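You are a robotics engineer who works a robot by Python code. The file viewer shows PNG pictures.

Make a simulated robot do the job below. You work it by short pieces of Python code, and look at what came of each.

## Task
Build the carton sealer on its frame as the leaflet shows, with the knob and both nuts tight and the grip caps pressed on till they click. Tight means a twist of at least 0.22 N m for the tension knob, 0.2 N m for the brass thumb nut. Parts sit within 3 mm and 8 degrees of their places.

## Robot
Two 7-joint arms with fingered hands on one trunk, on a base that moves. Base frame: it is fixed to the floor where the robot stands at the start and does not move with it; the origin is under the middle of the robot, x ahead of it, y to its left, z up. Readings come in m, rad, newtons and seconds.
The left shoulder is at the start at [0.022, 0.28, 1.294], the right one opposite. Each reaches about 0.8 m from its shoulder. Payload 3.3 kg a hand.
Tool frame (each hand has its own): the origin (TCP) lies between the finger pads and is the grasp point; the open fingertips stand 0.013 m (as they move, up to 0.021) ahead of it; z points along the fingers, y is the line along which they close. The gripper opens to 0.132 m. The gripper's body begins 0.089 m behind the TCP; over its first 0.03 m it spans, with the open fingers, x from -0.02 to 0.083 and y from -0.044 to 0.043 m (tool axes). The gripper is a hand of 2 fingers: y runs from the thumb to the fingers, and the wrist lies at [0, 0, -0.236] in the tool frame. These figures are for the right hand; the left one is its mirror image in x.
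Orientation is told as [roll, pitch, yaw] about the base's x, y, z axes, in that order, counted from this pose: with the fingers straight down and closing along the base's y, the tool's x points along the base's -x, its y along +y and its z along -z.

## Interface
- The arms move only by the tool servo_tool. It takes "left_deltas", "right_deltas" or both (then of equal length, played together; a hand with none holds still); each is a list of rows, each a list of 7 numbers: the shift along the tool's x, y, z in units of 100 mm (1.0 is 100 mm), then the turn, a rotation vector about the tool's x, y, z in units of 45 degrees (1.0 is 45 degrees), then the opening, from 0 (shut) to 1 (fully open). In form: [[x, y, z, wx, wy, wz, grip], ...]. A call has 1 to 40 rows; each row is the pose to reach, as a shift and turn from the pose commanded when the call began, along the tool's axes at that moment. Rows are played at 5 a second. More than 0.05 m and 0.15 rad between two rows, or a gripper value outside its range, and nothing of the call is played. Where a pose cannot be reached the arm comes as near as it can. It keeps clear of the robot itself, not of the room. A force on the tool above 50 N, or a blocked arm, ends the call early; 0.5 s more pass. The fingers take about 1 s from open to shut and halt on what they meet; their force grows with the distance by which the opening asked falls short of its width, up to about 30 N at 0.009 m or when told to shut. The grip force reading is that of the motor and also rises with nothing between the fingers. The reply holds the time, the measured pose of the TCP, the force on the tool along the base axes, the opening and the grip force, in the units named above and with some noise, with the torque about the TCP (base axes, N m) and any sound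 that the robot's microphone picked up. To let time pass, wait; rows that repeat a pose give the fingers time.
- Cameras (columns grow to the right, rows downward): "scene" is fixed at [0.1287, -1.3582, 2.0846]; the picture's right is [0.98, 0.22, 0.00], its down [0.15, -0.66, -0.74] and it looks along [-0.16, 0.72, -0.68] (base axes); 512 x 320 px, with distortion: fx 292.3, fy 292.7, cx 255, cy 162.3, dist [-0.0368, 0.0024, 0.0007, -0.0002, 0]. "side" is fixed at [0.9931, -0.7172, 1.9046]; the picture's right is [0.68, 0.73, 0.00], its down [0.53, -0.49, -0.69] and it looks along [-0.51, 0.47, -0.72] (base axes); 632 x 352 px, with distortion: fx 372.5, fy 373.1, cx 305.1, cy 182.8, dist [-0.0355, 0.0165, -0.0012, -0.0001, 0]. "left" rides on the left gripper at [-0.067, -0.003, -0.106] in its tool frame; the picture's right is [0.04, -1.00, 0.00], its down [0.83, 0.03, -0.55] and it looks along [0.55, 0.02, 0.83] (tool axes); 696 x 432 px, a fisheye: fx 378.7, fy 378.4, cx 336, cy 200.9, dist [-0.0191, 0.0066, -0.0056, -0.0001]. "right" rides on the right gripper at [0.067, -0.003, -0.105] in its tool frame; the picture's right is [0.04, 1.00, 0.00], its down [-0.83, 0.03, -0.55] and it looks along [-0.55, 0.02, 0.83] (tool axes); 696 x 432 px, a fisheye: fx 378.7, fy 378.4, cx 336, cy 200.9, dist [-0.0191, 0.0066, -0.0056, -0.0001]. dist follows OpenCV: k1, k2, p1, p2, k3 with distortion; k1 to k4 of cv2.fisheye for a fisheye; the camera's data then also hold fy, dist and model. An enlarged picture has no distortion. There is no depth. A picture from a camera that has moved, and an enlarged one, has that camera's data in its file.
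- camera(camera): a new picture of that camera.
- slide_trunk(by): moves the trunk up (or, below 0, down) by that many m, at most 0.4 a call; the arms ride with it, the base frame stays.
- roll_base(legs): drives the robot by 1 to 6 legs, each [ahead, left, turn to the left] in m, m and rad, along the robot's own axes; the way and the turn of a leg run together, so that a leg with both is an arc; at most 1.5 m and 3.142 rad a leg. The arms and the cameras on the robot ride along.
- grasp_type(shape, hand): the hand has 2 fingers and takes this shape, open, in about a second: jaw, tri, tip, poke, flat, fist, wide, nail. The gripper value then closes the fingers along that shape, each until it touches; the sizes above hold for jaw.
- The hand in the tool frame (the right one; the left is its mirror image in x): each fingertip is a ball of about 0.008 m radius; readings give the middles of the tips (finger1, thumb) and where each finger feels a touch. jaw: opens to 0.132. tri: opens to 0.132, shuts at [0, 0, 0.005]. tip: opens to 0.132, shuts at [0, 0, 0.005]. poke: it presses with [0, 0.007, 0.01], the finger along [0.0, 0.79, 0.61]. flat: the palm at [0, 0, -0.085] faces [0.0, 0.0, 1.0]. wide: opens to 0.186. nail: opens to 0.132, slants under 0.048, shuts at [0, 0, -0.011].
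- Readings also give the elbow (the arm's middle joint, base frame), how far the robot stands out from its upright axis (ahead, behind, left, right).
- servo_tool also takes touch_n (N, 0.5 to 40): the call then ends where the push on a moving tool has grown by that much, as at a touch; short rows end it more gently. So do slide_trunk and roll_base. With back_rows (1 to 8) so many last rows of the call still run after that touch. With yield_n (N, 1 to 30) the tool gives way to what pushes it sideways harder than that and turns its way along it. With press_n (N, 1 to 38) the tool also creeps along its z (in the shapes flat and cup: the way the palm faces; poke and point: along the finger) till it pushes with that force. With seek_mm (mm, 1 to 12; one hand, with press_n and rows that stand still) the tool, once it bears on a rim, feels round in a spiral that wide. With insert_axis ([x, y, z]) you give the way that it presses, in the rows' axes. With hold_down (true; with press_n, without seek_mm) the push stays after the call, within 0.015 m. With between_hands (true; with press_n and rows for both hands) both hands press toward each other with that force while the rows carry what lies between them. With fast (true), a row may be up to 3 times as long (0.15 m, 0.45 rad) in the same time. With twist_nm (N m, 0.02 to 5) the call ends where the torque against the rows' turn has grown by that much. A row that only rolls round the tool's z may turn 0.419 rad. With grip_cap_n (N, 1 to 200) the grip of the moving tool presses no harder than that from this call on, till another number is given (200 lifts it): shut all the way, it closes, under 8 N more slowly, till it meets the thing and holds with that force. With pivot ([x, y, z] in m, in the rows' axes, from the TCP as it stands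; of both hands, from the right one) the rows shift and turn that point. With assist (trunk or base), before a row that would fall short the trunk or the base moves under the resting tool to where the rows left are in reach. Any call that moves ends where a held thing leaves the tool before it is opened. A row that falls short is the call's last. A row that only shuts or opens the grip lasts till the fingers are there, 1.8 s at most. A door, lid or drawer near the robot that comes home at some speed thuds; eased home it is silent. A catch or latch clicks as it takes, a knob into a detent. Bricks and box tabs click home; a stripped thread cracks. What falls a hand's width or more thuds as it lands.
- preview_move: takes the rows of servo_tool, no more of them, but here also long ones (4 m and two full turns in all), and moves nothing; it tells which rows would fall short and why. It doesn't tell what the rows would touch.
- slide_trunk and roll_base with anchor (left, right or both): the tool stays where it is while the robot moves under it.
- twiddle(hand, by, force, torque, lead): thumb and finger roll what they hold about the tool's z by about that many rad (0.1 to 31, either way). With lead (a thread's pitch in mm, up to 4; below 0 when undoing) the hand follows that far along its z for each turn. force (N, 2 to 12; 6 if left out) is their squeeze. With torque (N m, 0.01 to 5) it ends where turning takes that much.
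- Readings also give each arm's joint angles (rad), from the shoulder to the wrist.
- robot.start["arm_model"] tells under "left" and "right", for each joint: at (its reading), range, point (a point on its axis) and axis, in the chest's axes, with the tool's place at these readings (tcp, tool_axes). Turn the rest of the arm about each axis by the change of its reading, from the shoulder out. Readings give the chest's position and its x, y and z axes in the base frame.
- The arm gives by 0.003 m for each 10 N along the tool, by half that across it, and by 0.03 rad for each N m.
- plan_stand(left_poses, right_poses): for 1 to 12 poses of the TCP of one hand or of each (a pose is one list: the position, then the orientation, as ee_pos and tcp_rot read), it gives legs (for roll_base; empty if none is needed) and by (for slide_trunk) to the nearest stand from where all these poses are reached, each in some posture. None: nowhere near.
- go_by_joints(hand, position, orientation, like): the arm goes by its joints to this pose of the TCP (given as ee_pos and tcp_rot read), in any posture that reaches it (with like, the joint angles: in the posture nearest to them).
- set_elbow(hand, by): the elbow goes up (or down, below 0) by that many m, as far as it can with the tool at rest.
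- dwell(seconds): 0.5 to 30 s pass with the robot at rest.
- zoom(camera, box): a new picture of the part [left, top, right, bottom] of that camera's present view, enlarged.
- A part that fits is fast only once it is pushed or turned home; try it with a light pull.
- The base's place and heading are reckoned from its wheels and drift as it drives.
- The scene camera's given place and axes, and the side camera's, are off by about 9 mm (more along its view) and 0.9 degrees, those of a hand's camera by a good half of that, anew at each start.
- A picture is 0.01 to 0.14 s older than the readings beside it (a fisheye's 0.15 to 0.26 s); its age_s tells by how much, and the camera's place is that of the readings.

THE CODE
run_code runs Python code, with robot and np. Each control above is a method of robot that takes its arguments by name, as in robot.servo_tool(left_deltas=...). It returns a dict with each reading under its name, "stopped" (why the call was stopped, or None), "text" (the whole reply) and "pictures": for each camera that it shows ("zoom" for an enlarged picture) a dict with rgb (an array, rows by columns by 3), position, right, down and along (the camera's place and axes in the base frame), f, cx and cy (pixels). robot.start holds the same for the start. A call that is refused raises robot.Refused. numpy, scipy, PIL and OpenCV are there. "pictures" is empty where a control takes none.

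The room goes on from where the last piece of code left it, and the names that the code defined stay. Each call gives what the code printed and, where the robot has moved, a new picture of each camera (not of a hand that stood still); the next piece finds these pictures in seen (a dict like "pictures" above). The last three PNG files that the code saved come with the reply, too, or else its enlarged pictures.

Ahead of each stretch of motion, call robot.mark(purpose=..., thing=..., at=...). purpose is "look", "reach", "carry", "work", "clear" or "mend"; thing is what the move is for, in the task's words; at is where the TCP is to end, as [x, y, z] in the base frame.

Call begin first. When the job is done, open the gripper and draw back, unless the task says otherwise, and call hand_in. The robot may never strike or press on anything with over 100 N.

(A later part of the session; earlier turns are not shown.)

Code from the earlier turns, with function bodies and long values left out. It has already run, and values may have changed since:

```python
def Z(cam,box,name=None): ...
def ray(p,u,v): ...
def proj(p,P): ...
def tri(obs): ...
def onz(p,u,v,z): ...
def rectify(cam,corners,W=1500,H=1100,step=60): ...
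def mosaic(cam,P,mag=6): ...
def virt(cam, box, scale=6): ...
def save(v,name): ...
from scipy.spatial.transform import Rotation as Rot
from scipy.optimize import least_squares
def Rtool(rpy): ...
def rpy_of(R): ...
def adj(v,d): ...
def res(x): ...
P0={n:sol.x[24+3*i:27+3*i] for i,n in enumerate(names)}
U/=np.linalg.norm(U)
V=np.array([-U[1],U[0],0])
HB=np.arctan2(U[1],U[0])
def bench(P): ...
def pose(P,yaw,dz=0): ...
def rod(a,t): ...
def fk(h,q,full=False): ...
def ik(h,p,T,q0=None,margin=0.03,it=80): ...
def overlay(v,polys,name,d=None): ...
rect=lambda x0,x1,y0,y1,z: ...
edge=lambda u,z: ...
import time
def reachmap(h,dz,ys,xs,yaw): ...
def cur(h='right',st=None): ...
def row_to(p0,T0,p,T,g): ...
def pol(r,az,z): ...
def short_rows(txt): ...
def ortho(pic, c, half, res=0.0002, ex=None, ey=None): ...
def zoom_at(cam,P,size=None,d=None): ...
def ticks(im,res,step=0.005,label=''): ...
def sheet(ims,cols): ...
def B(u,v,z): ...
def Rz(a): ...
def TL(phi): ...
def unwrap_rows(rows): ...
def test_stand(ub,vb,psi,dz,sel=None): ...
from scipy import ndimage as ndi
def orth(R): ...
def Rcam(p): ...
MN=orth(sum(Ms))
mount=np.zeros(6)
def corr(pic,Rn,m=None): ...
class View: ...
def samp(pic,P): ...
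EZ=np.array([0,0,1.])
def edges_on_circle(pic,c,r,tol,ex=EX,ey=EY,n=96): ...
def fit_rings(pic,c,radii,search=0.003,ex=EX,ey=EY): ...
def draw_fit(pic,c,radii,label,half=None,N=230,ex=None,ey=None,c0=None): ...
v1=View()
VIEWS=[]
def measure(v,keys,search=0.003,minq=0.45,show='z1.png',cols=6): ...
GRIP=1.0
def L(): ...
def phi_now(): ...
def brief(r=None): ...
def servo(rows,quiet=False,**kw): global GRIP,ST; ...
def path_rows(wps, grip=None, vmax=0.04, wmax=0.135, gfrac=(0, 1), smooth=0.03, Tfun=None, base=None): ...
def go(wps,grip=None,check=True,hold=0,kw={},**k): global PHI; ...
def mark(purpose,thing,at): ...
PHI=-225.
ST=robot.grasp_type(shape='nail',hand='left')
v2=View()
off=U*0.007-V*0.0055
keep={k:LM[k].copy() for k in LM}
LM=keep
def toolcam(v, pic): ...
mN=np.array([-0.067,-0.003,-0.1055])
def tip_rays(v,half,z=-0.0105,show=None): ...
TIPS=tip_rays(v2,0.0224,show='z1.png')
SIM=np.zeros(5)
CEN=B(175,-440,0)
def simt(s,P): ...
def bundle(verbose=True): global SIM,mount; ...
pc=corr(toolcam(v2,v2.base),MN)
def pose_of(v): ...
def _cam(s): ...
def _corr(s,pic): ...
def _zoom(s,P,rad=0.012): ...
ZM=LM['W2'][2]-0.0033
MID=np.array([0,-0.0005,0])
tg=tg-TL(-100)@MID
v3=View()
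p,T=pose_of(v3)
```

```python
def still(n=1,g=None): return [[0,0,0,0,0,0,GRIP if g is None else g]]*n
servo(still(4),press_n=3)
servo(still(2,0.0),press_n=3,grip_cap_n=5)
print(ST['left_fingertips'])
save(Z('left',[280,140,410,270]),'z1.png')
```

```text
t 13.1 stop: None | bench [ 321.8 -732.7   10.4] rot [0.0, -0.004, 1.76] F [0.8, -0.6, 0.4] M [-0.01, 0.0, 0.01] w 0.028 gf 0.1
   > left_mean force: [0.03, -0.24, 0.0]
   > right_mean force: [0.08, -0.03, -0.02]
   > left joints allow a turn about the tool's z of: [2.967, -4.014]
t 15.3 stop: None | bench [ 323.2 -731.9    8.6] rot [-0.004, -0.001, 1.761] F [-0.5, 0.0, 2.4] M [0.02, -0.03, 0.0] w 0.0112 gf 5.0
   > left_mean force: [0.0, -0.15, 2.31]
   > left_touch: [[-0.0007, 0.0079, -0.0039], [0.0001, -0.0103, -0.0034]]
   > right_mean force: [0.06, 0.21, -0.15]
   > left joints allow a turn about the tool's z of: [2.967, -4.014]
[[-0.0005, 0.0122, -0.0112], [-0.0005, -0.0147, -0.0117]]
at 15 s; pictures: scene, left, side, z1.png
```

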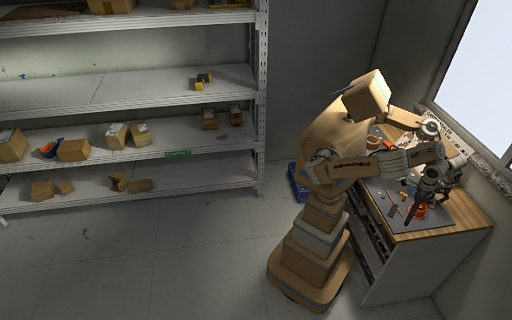

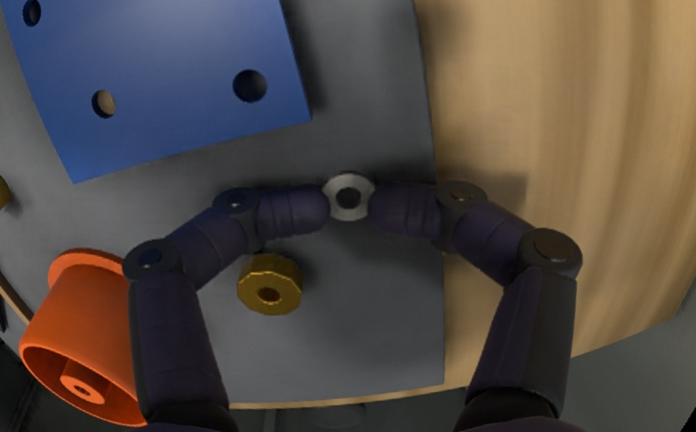

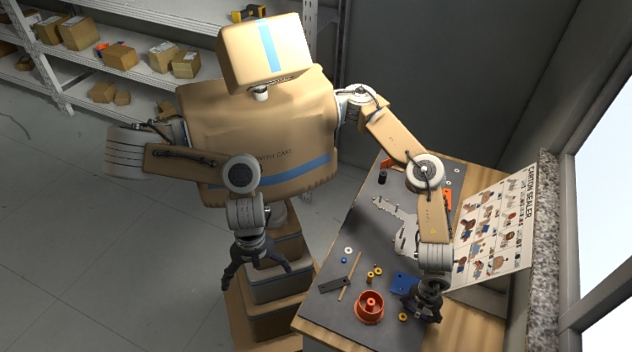

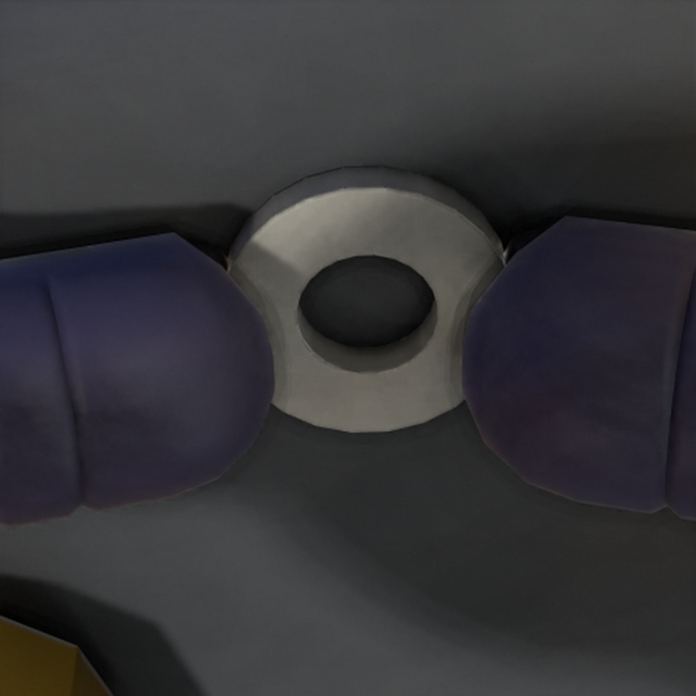

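```python
ORG=LM['m1'].copy();ORG[2]=LM['W2'][2]-0.003;ZM=ORG[2]
U=Rz(SIM[3])@U;V=Rz(SIM[3])@V;HB=HB+SIM[3]
def B(u,v,z): return ORG+U*u/1000+V*v/1000+np.array([0,0,z/1000])
def bench(P): d=np.asarray(P)-ORG; return np.array([d@U,d@V,d[2]])
def bm(P): return np.round(bench(P)*1000,1)
for k in['At','Bt','Q1t','Q2t','St','Ab','g5','g7','W1','m1']: print(k,bm(LM[k]))
def lift_then(wps,n=3,step=0.008,**k):
    global PHI
    p0,T0=L()
    rows=[row_to(p0,T0,p0+EZ*step*(i+1),T0,GRIP) for i in range(n)]
    r2=path_rows(wps,base=(p0+EZ*step*n,T0),**k)
    dz=T0.T@EZ*step*n*10
    rows+=[[r[0]+dz[0],r[1]+dz[1],r[2]+dz[2]]+r[3:] for r in r2]
    rows=[[float(a) for a in r] for r in rows];rows+=[rows[-1]]
    t=robot.preview_move(left_deltas=rows)['text'].split('\n')[0]
    if 'every row' not in t: print('NOT MOVED',len(rows),t);raise RuntimeError('out of reach')
    servo(rows);PHI=wps[-1][1]
mark('carry','white washer',LM['Ab']+[0,0,0.005])
lift_then([(B(305,-705,95),-92),(B(205,-505,95),-48),(LM['At']+[0,0,0.012],-45)])
v4=View();o=measure(v4,['W1','g5','g6','g7','Q1t','Q2t','cA','cB','cQ1','cQ2','nut1','steel','g2','g4'],0.003)
save(Z('left',[280,110,410,240]),'z2.png')
```

```text
At [ 198.4 -486.2   64.1]
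Bt [ 214.4 -526.4   64.3]
Q1t [ 260.5 -484.5   72.7]
Q2t [ 262.1 -535.    76. ]
St [ 236.1 -400.9   83.1]
Ab [ 198.5 -486.5    3.4]
g5 [ 180.2 -507.9    6. ]
g7 [ 211.9 -551.6    5.7]
W1 [ 321.8 -512.8    3.1]
m1 [ 0.   0.  -1.5]
t 19.5 stop: None | bench [ 196.7 -486.3   73.9] rot [-0.003, 0.001, 2.712] F [0.6, 0.0, -1.0] M [-0.03, -0.01, 0.02] w 0.01 gf 5.5
   > left_touch: [[0.0008, 0.0069, -0.0038], [-0.0003, -0.0093, -0.0031]]
   > left joints allow a turn about the tool's z of: [4.014, -1.92]
at 19 s; pictures: scene, left, side, z1.png, z2.png
```

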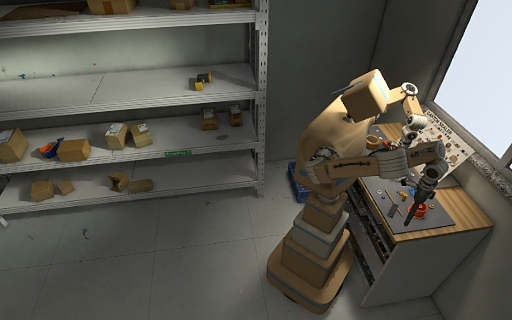

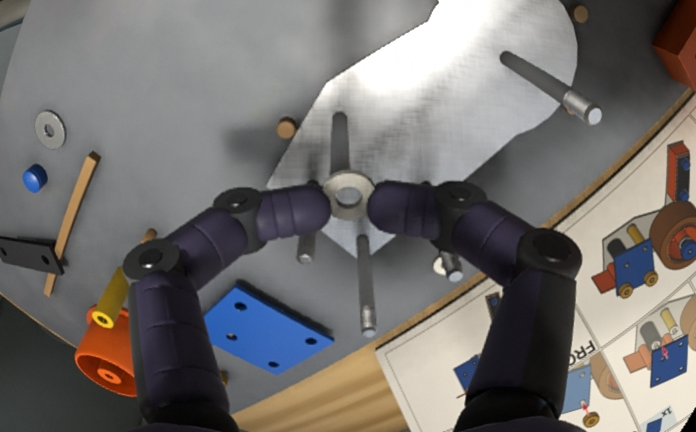

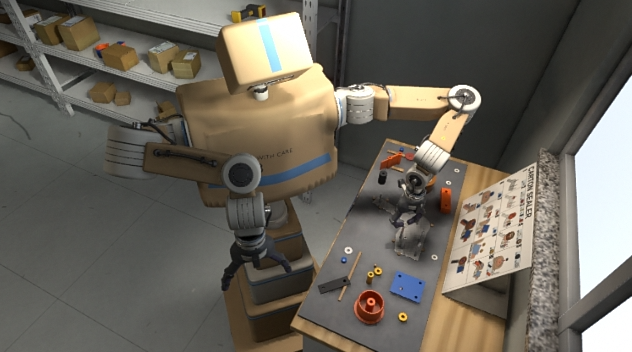

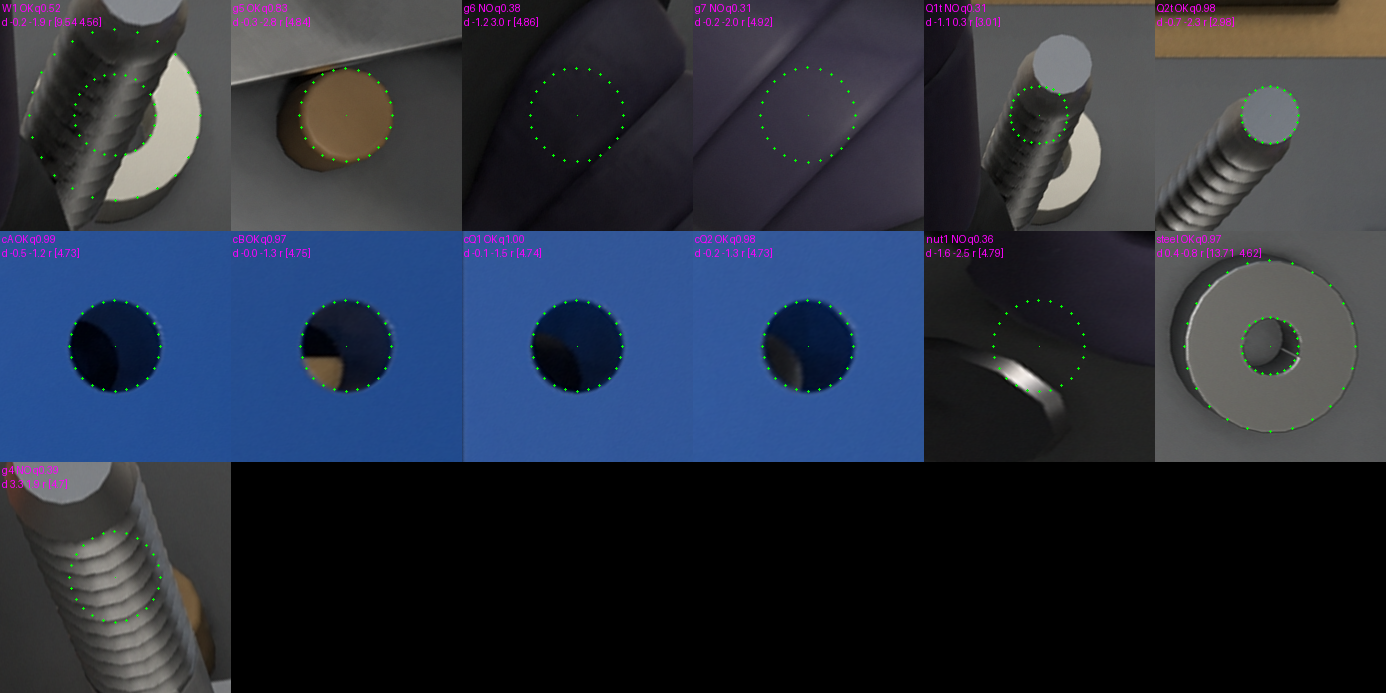

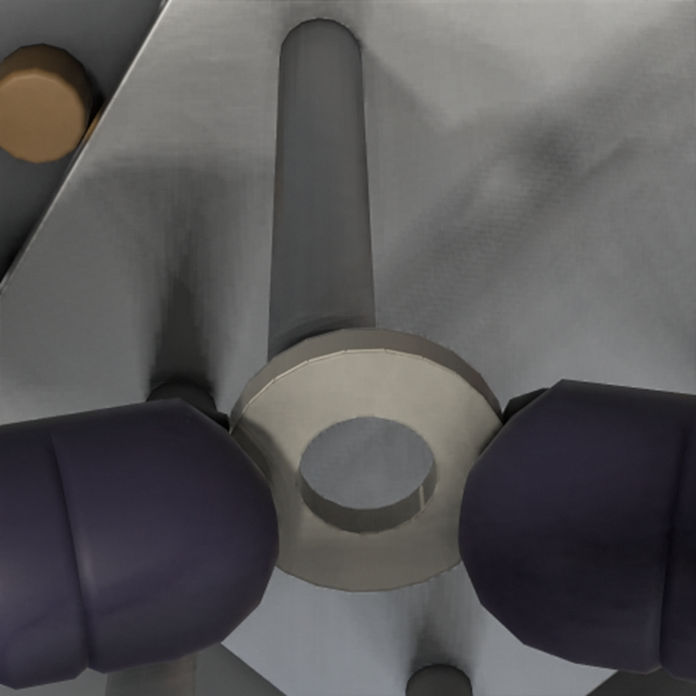

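```python
def cached(v,P,margin=40):
    best=None
    for z in v.z.values():
        w=_corr(v,z);q=proj(w,P);m=min(q[0],q[1],w['rgb'].shape[1]-q[0],w['rgb'].shape[0]-q[1])
        if m>margin and (best is None or m*w['f']>best[0]): best=(m*w['f'],w)
    return best[1] if best else None
def pin_plane(pic,xy,z0,z1,r=0.004,tol=0.0025):
    c=np.array([xy[0],xy[1],0.]);zs=np.linspace(z0,z1,40)
    for tl in(tol,0.0006):
        d=c-pic['position'];d[2]=0;D=np.linalg.norm(d);d/=D;n=np.array([-d[1],d[0],0])
        step=0.00003;t=np.arange(-r-tl-0.001,r+tl+0.001,step)
        im=np.sqrt(np.maximum(samp(pic,c+zs[:,None,None]*EZ+t[None,:,None]*n),0))
        g=np.linalg.norm(ndi.gaussian_filter1d(im,4,axis=1,order=1),axis=2);g=np.median(g,0)
        re=r/np.sqrt(1-(r/D)**2)
        os_=np.arange(-tl,tl,step)
        if tl==tol:
            o=os_[np.argmax([np.sqrt(np.interp(x-re,t,g))+np.sqrt(np.interp(x+re,t,g)) for x in os_])];wd=re
        else:
            a=os_[np.argmax(np.interp(os_-re,t,g))]-re;b=os_[np.argmax(np.interp(os_+re,t,g))]+re;o=(a+b)/2;wd=(b-a)/2
        c=c+n*o
    return c,n,wd
def fit_held(v,c,radii,search=0.003,n0=None,show='z2.png',tilt=True,extra=[]):
    # circle(s) on the held part's top, in the tool frame; depth from the known radii
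    p,T=pose_of(v);c=np.array(c,float);pic=v.zoom(p+T@c,max(radii)+0.004)
    w=dict(pic);w['position']=T.T@(pic['position']-p)
    for k in('right','down','along'): w[k]=T.T@pic[k]
    ang=np.zeros(2) if n0 is None else np.array(n0,float)
    Rr=lambda a:Rot.from_rotvec([a[0],a[1],0]).as_matrix()
    Rm=Rr(ang);c,rr,q=fit_rings(w,c,radii,search,Rm[:,0],-Rm[:,1]);o=w['position']
    s=np.dot(rr,radii)/np.dot(radii,radii);c=o+(c-o)/s
    for tol in(0.0006,0.0003):
        Rm=Rr(ang);rays=[];R_=[];S_=[]
        for k,r in enumerate(radii):
            a,e,ok,g=edges_on_circle(w,c,r,tol,Rm[:,0],Rm[:,1],n=144);ok&=g>0.12
            rays.append((c+(np.cos(a)[:,None]*Rm[:,0]+np.sin(a)[:,None]*Rm[:,1])*e[:,None]-o)[ok]);R_+=[r]*ok.sum();S_+=[1 if k==0 else -1]*ok.sum()
        rays=np.vstack(rays);R_=np.array(R_);S_=np.array(S_);a0=ang.copy()
        def f(x):
            n=Rr(x[3:5])[:,2];X=o+rays*(((x[:3]-o)@n)/(rays@n))[:,None]
            return np.concatenate([np.linalg.norm(X-x[:3],axis=1)-R_-S_*x[5],(x[3:5]-a0)*(0.0005 if tilt else 1),[x[5]*(0.3 if len(radii)>1 else 10)]])
        s=least_squares(f,np.concatenate([c,ang,[0]]),loss='cauchy',f_scale=0.00005,x_scale=[.001]*3+[.02]*2+[.0001])
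        c=s.x[:3];ang=s.x[3:5]
    q=np.sum(np.abs(s.fun)<0.0001)/(144*len(radii));Rm=Rr(ang)
    print('held centre (tool mm)',np.round(c*1000,2),'tilt deg',np.round(np.degrees(ang),1),'edge',round(s.x[5]*1000,3),'q',round(q,2))
    if show: save(sheet([draw_fit(w,c,radii,'held',N=400,ex=-Rm[:,1],ey=-Rm[:,0])]+extra,3),show)
    return c,ang
v1.obs.pop('Q1t');LM['Q1t']=simt(SIM,P0['Q1t'])
v4.obs.pop('W1',None)
o=measure(v4,['Q1t','St','brass','hub'],0.004)
VIEWS.append(v4);bundle()
for k in['At','Bt','Q1t','Q2t','St','cA','cB','cQ1','cQ2']: print(k,bm(LM[k]))
PL={k:[] for k in['A','B','p1','p2']}
def pin_obs(v,k,z0,z1,live=True):
    P=LM[k+'t'].copy();P[2]=ZM+(z0+z1)/2000
    pic=v.zoom(P,0.012) if live else cached(v,P)
    if pic is None: print('none');return
    c,n,wd=pin_plane(pic,P,ZM+z0/1000,ZM+z1/1000);print(k,'offset',np.round((c-P)@n*1000,2),'dir',round(np.degrees(np.arctan2(n@V,n@U))),'halfwidth',round(wd*1000,2));PL[k].append((c,n))
pin_obs(v1,'A',40,58,False);pin_obs(v1,'B',40,58,False);pin_obs(v1,'p1',20,36,False);pin_obs(v1,'p2',20,36,False)
pin_obs(v4,'A',20,50);pin_obs(v4,'B',48,58)
HC,HA=fit_held(v4,[0,-0.001,-0.0045],[0.0095,0.00455])
```

```text
rms 0.43 mount [-2.2792 -0.131  -7.1377 -2.3954 -6.2322 -6.7465] +- [0.5 0.5 1.  1.5 2.3 2.9] sim [ 5.3305  0.3927  7.9316  1.0531 -1.3874] last view d [-0.1963  0.6595  0.5105 -0.7887  0.2388 -0.5434]
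At [ 197.8 -487.    65.2]
Bt [ 214.  -527.    65.4]
Q1t [ 261.2 -483.8   76.9]
Q2t [ 261.4 -535.7   77.2]
St [ 234.9 -401.5   84.1]
cA [ 237.5 -636.2   13.6]
cB [ 253.9 -676.    13.6]
cQ1 [ 301.7 -632.7   13.5]
cQ2 [ 302.  -684.6   13.6]
A offset 0.8 dir -179 halfwidth 3.97
B offset 0.66 dir 177 halfwidth 3.96
p1 offset 0.83 dir -162 halfwidth 3.94
p2 offset 0.95 dir -172 halfwidth 3.94
A offset -0.89 dir 43 halfwidth 4.02
B offset -0.65 dir 35 halfwidth 3.96
held centre (tool mm) [-0.47 -1.63 -4.16] tilt deg [-0.7 -0.1] edge -0.002 q 0.76
at 19 s; pictures: z1.png, z2.png
```

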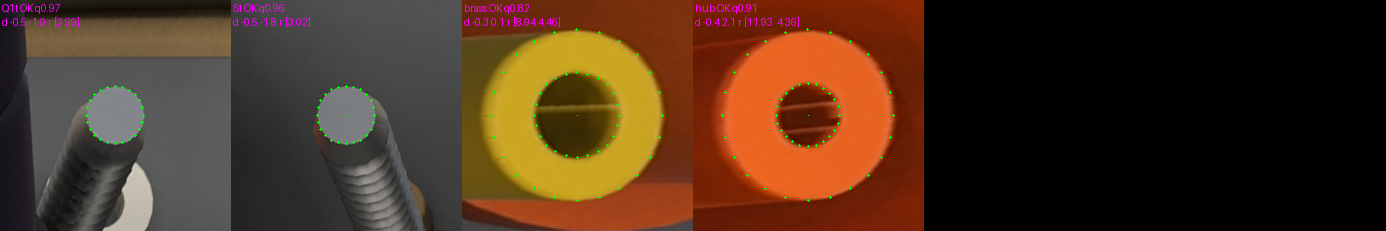

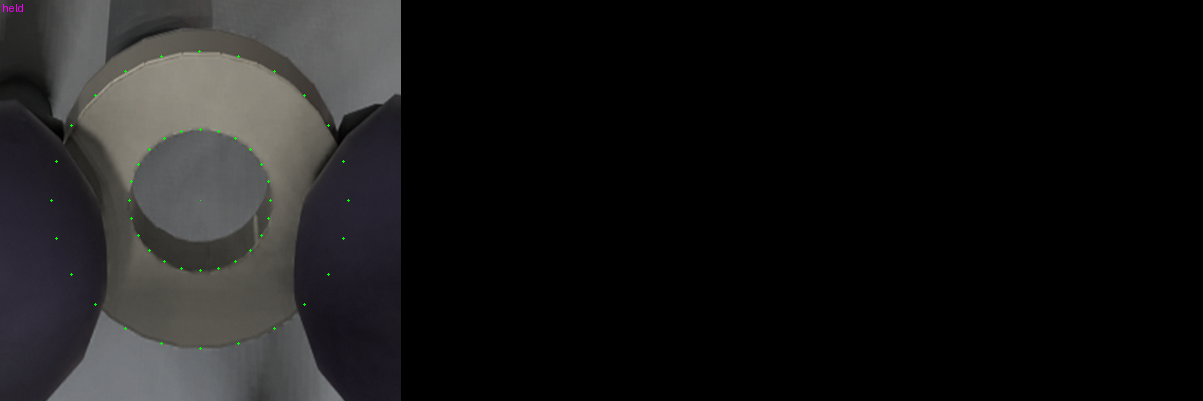

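```python
def pin_xy(k):
    A=np.array([n[:2] for c,n in PL[k]]);b=np.array([n[:2]@c[:2] for c,n in PL[k]])
    return np.linalg.lstsq(A,b,rcond=None)[0]
PIN={}
for k in 'AB': PIN[k]=np.append(pin_xy(k),LM[k+'t'][2])
for k in('Q1','Q2','S'): PIN[k]=LM[k+'t'].copy()
print({k:bm(x) for k,x in PIN.items()})
def thread_rows(v,pin,hc,zs,phi=None,T1=None):
    # rows that put the tool-frame point hc over the pin at the heights zs (mm over the mat)
    p,T=pose_of(v);T1=TL(PHI if phi is None else phi) if T1 is None else T1
    print('now off (u,v,z)',np.round((bench(p+T@hc)-bench(pin))*1000,2))
    return [row_to(p,T,np.array([pin[0],pin[1],ZM+z/1000])-T1@hc,T1,GRIP) for z in zs]
hb=HC+[0,0,0.003]
rows=thread_rows(v4,PIN['A'],hb,[71,68,67,64,61,57])
servo(rows,touch_n=2)
v5=View();save(Z('left',[280,110,410,240]),'z1.png')
c,a=fit_held(v5,HC,[0.0095,0.00455],search=0.001)
```

```text
{'A': array([ 197.1, -487.4,   65.2]), 'B': array([ 213.3, -527.2,   65.4]), 'Q1': array([ 261.2, -483.8,   76.9]), 'Q2': array([ 261.4, -535.7,   77.2]), 'S': array([ 234.9, -401.5,   84.1])}
now off (u,v,z) [ 1.48  2.71 11.29]
t 21.1 stop: None | bench [ 195.8 -488.7   55.2] rot [0.0, 0.0, 2.72] F [-2.4, -0.6, 0.1] M [0.0, -0.04, 0.0] w 0.0099 gf 4.9
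   > left_touch: [[-0.0004, 0.0082, -0.0039], [-0.0018, -0.01, -0.0024]]
   > left joints allow a turn about the tool's z of: [4.014, -1.92]
held centre (tool mm) [ 0.59 -1.52 -2.35] tilt deg [0.2 1.5] edge -0.006 q 0.58
at 21 s; pictures: scene, left, side, z1.png, z2.png
```

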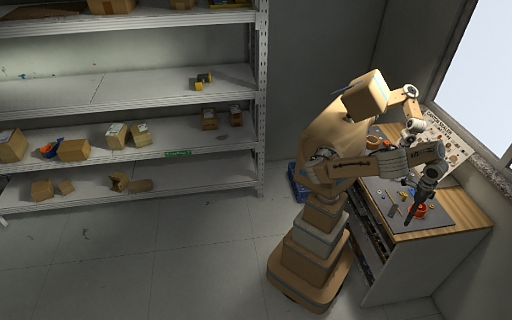

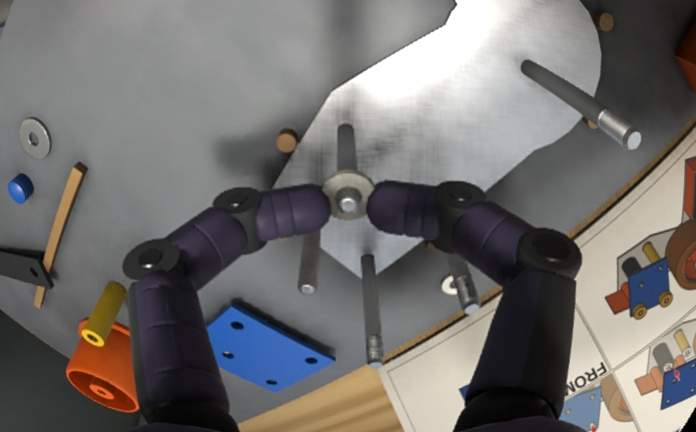

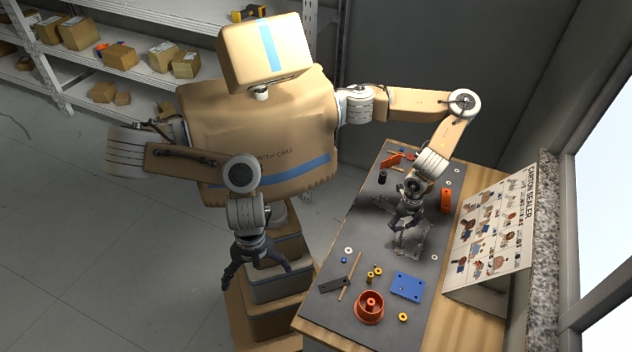

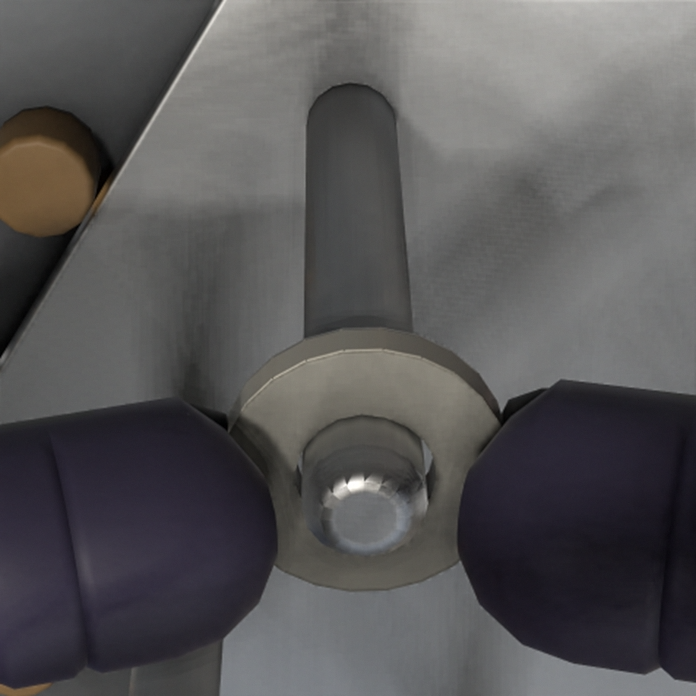

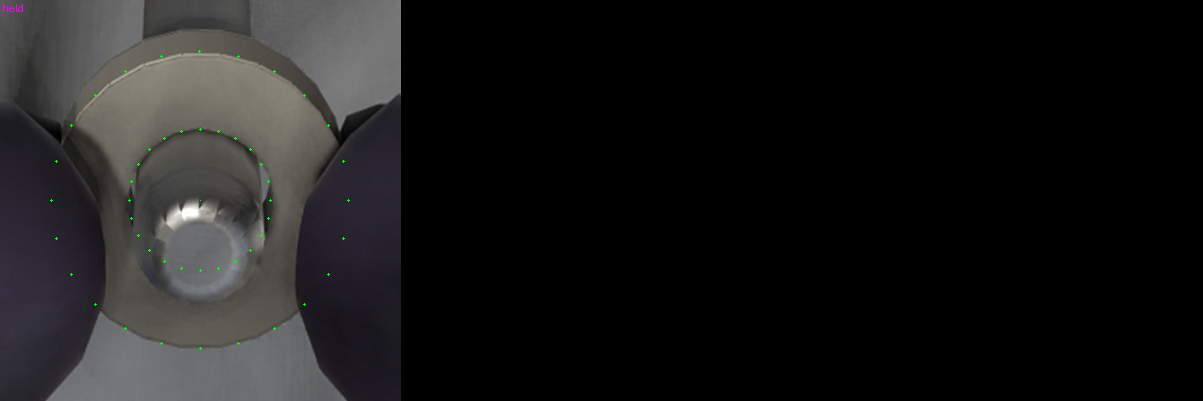

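```python
o=measure(v5,['g5','g4','Q1t','Q2t','St','cA','cB','cQ1','cQ2','steel','brass','hub'],0.003)
VIEWS.append(v5);t0=time.time();bundle();print(time.time()-t0)
p,T=pose_of(v5);print('washer-pin in tool axes',T.T@(p+T@HC-PIN['A'])*1000)
print('moved (tool axes)',pose_of(v4)[1].T@(p-pose_of(v4)[0])*1000,'asked',np.array(rows[-1][:3])*100)
def base_arc(v,xy,z,r=0.004,show=None):
    c=np.array([xy[0],xy[1],z]);pic=v.zoom(c,0.008)
    d=pic['position']-c;d[2]=0;d/=np.linalg.norm(d);e=np.array([-d[1],d[0],0])
    for tol in(0.002,0.0006):
        a,rr,ok,w=edges_on_circle(pic,c,r,tol,d,e);ok&=np.cos(a)>0.05
        P=np.stack([rr*np.cos(a),rr*np.sin(a)],1)[ok]
        f=least_squares(lambda x:np.linalg.norm(P-x,axis=1)-r,[0,0],loss='cauchy',f_scale=0.0001,x_scale=0.001);c=c+d*f.x[0]+e*f.x[1]
    return c,draw_fit(pic,c,[r],'base')
ims=[]
for zz in(0.003,0.004):
    c,im=base_arc(v5,PIN['A'],ZM+zz);print(bm(c));ims.append(im)
    c,im=base_arc(v5,PIN['S'],ZM+zz);print(bm(c),bm(LM['St']));ims.append(im)
    c,im=base_arc(v5,PIN['Q2'],ZM+zz);print(bm(c),bm(LM['Q2t']));ims.append(im)
save(sheet(ims,3),'z2.png')
```

```text
rms 0.45 mount [-2.2847 -0.2077 -7.2114 -3.066  -5.8183 -6.6826] +- [0.4 0.4 1.  1.4 2.  2.6] sim [ 5.1863  0.4693  7.3208  0.9759 -0.5464] last view d [ 0.194   0.0041  1.4051 -1.1163 -0.8248  0.3848]
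1.2700603008270264
washer-pin in tool axes [ 0.006  -0.2151  5.4174]
moved (tool axes) [ 1.1823  2.7178 19.2543] asked [ 0.8636  2.9797 19.4856]
[ 197.  -487.3    3. ]
[ 234.5 -401.4    3. ] [ 234.8 -401.2   83.6]
[ 261.9 -536.2    3. ] [ 261.3 -535.7   76.6]
[ 196.7 -487.1    4. ]
[ 234.  -401.6    4. ] [ 234.8 -401.2   83.6]
[ 261.2 -535.6    4. ] [ 261.3 -535.7   76.6]
at 21 s; pictures: z1.png, z2.png
```

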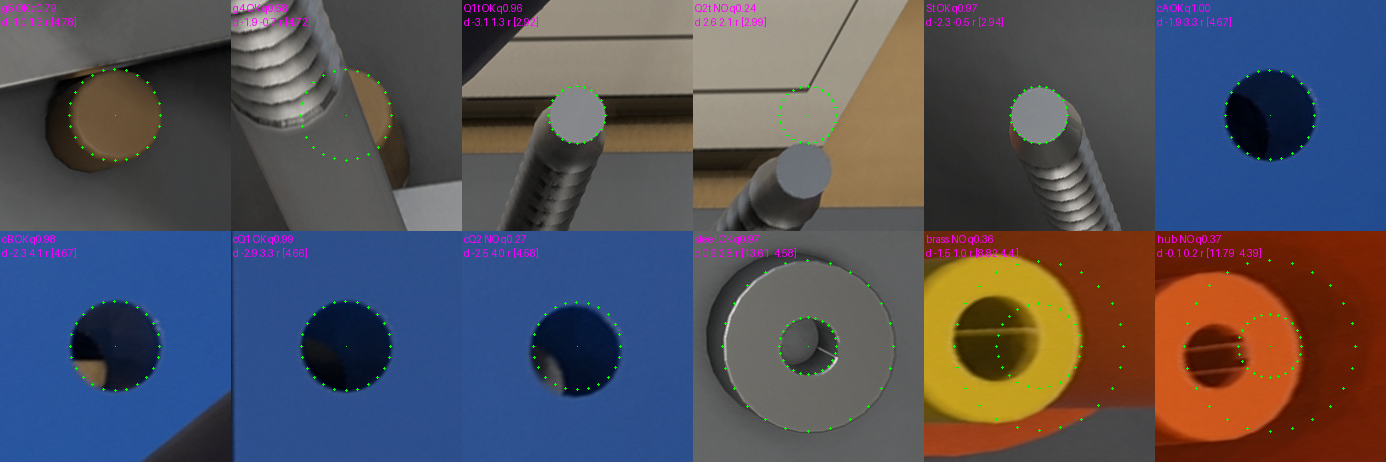

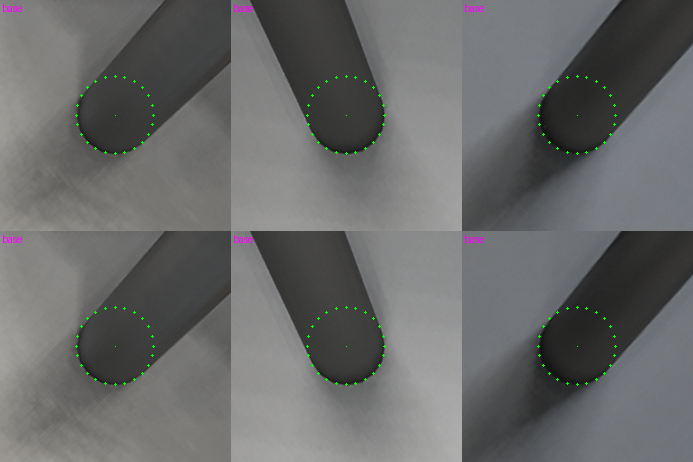

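```python
for k in('Q1','Q2','S'): PIN[k]=LM[k+'t'].copy()
PIN['A'][:2]=B(196.9,-487.2,0)[:2]
rows=thread_rows(v5,PIN['A'],hb,[52,47,42,37,32,27,22,17,12,8,5.5,5.5,5.5])
servo(rows,touch_n=3)
save(Z('left',[280,130,410,260]),'z1.png')
```

```text
now off (u,v,z) [ 0.3  -0.09 -8.42]
t 24.1 stop: stopped in row 12 (left hand): the force on the tool changed by as much as was asked; the commanded pose now lies on the row's line, as far along as the tool got | bench [ 195.6 -488.4    3.7] rot [0.007, 0.007, 2.713] F [-1.3, -0.4, 0.3] M [0.0, 0.02, -0.04] w 0.0098 gf 4.8
   > left_touch: [[-0.0012, 0.0076, -0.0036], [-0.0008, -0.01, -0.0032]]
   > left joints allow a turn about the tool's z of: [3.84, -2.094]
   > stopped in row 12 (left hand): the force on the tool changed by as much as was asked; the commanded pose now lies on the row's line, as far along as the tool got
at 24 s; pictures: scene, left, side, z1.png
```

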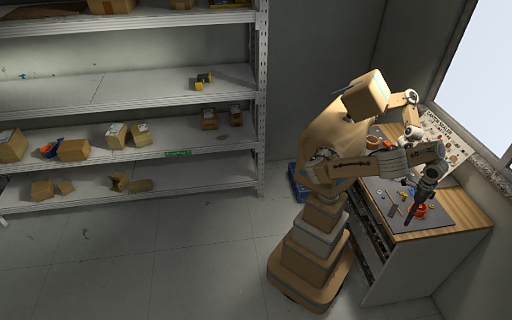

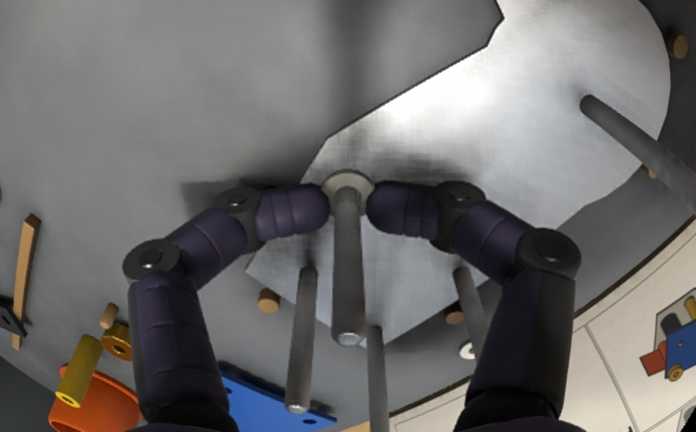

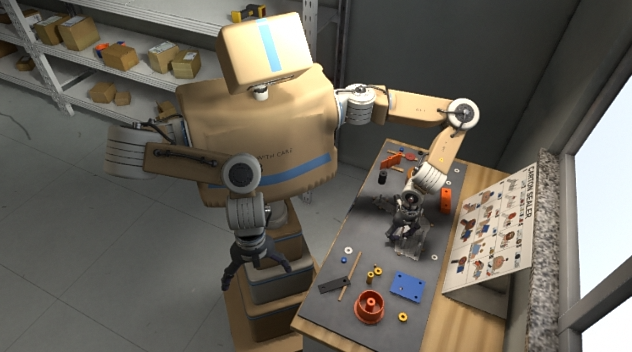

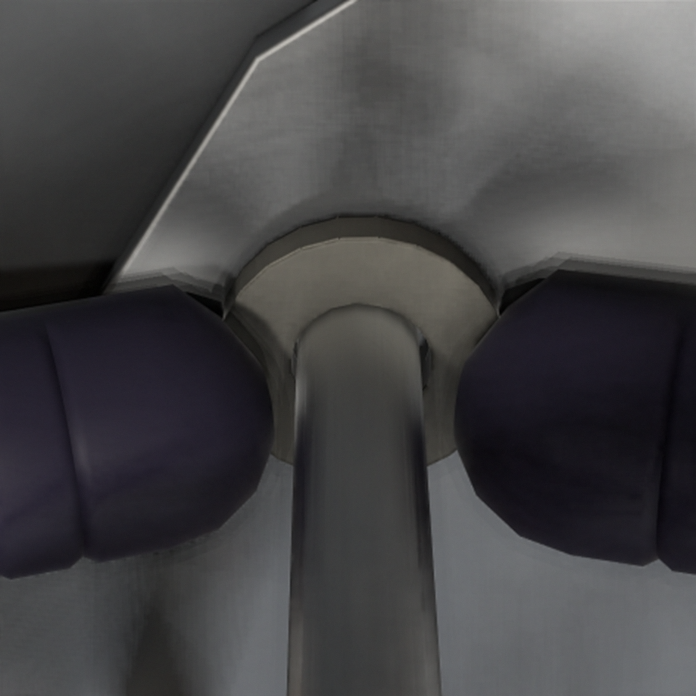

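```python
def release(w,up=0.002,n=1):
    servo([[0,0,-up*10,0,0,0,w/0.132]]*n,quiet=True)
def upto(z): 
    p=L()[0].copy();p[2]=ZM+z/1000;return p
def release_go(w,wps,grip,up=0.0015,gfrac=(0.1,0.7),**k):
    # open to w, then leave along the waypoints in the same call
    global PHI,GRIP
    g0=GRIP;GRIP=w/0.132
    p0,T0=L()
    r2=path_rows(wps,grip,gfrac=gfrac,**k);GRIP=g0
    rows=[[0,0,0,0,0,0,w/0.132],[0,0,-up*10,0,0,0,w/0.132]]+r2+[r2[-1]]
    t=robot.preview_move(left_deltas=rows)['text'].split('\n')[0]
    if 'every row' not in t: print('NOT MOVED',len(rows),t);raise RuntimeError('out of reach')
    servo(rows);PHI=wps[-1][1]
def look(keys,search=0.005,add=True,show='z1.png'):
    v=View();o=measure(v,keys,search,minq=0.6,show=show)
    if len(v.obs)>=1 and add: VIEWS.append(v);bundle()
    return v
mark('clear','white washer',upto(95))
release(0.019,0.001)
go([(upto(60),-45),(upto(98),-45)],grip=0.029/0.132,gfrac=(0.15,0.9))
tg=LM['W1'].copy();tg[2]=ZM+0.004;tg=tg-TL(-10)@MID
mark('reach','white washer',tg)
save(robot.camera(camera='left')['pictures']['left'],'z3.png')
go([(B(322,-513,98),-10),(B(322,-513,30),-10),(tg,-10)],hold=1,smooth=0.02)
v6=look(['W1','g6','g7','g4','cA','cQ1','cQ2'])
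p,T=pose_of(v6);print('washer in tool',T.T@(LM['W1']-p)*1000)
```

```text
t 26.4 stop: None | bench [ 197.1 -490.    99.8] rot [0.003, 0.002, 2.714] F [-0.3, -0.5, -0.4] M [0.04, 0.03, 0.0] w 0.0262 gf 0.1
   > left joints allow a turn about the tool's z of: [4.014, -1.92]
t 28.8 stop: None | bench [ 319.1 -511.5    2.1] rot [-0.003, -0.004, -2.954] F [0.1, 0.3, 0.2] M [0.02, 0.0, -0.01] w 0.0262 gf 0.0
   > left joints allow a turn about the tool's z of: [4.189, -1.92]
rms 0.47 mount [-2.6391 -0.2155 -7.3325 -3.0308 -5.0374 -8.4122] +- [0.4 0.4 0.9 1.3 1.8 2.3] sim [ 4.7309  0.1282  8.0372  3.2071 -1.9356] last view d [ 0.4706 -0.4158 -1.1482 -0.2063  0.1678 -0.2976]
washer in tool [ 0.1341  0.9961 -3.2518]
at 29 s; pictures: scene, left, side, z3.png, z1.png
```

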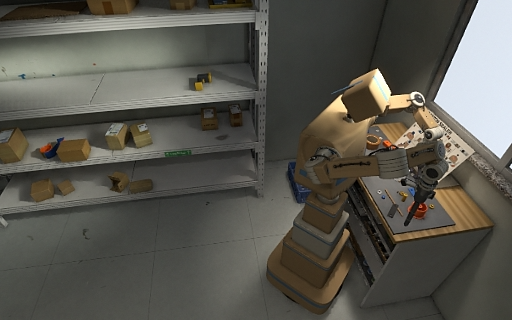

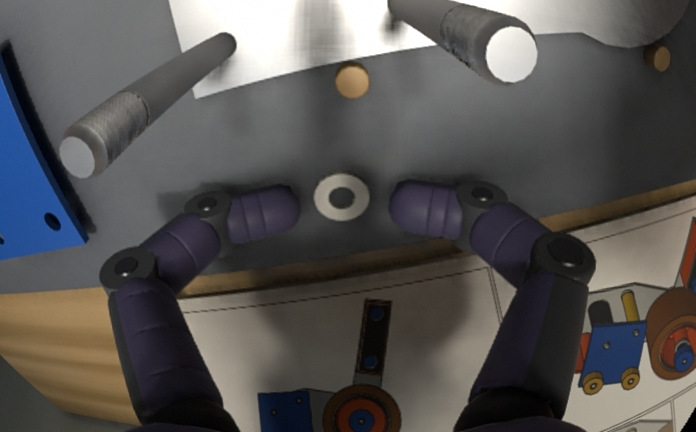

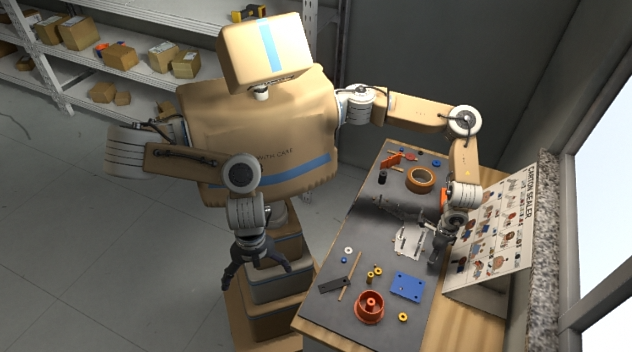

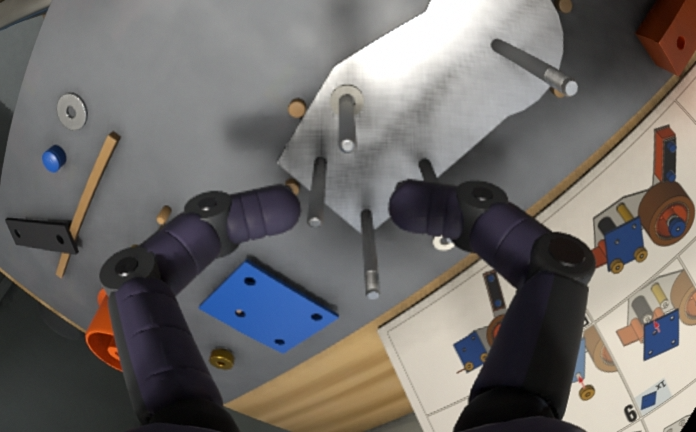

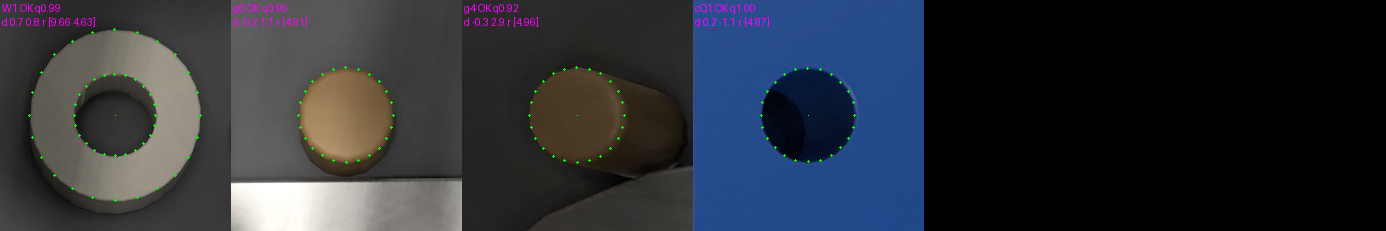

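```python
servo([[0,0.014,0,0,0,0,GRIP]]*3,press_n=3)
servo(still(2,0.0),press_n=3,grip_cap_n=5)
mark('carry','white washer',LM['Bb']+[0,0,0.002])
lift_then([(B(321,-513,98),-11),(B(216,-527,98),-20),(PIN['B']+[0,0,0.012],-20)],smooth=0.02)
v7=look(['g5','g6','g7','g4','Q1t','Q2t','St','cA','cB','cQ1','cQ2','nut1','nut2'])
HC,HA=fit_held(v7,[0,-0.001,-0.004],[0.0095,0.00455])
pin_obs(v7,'B',20,48);pin_obs(v7,'A',20,48)
```

```text
t 29.7 stop: None | bench [ 318.8 -513.7   -0.2] rot [-0.001, -0.003, -2.955] F [-0.1, 0.0, 2.3] M [-0.02, 0.0, 0.0] w 0.0268 gf 0.1
   > left_mean force: [-0.22, -0.43, 0.64]
   > left_touch: [[0.0017, 0.0187, -0.0035], [0.0008, -0.0202, -0.0035]]
   > right_mean force: [-0.02, 0.14, 0.53]
   > left joints allow a turn about the tool's z of: [4.189, -1.92]
t 31.2 stop: None | bench [ 318.6 -513.5   -0.5] rot [-0.003, -0.004, -2.954] F [-0.3, 0.8, 1.6] M [0.0, -0.02, 0.02] w 0.0131 gf 4.3
   > left_mean force: [-0.66, -0.18, 2.93]
   > left_touch: [[-0.0012, 0.0081, -0.0055], [0.0025, -0.0096, -0.0045]]
   > right_mean force: [0.01, 0.0, 0.22]
   > left joints allow a turn about the tool's z of: [4.189, -1.92]
t 33.9 stop: None | bench [ 212.4 -527.9   75.1] rot [-0.007, 0.0, -3.128] F [0.0, 0.8, -0.9] M [-0.04, 0.03, -0.01] w 0.0114 gf 5.2
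   > left_touch: [[0.0013, 0.0082, -0.0043], [0.0015, -0.0097, -0.0043]]
   > left joints allow a turn about the tool's z of: [4.363, -1.396]
rms 0.51 mount [-2.6241 -0.2072 -7.3522 -2.8868 -5.2925 -8.6921] +- [0.4 0.4 0.9 1.3 1.7 2.3] sim [ 4.6569  0.0692  8.5423  3.5977 -2.2009] last view d [ 0.2287 -0.2484 -1.8456  0.4817  0.913  -0.5149]
held centre (tool mm) [ 0.49 -1.2  -4.26] tilt deg [-0.9  2.2] edge 0.005 q 0.72
B offset -0.14 dir 71 halfwidth 4.02
A offset 0.21 dir 109 halfwidth 4.03
at 34 s; pictures: scene, left, side, z1.png, z2.png
```

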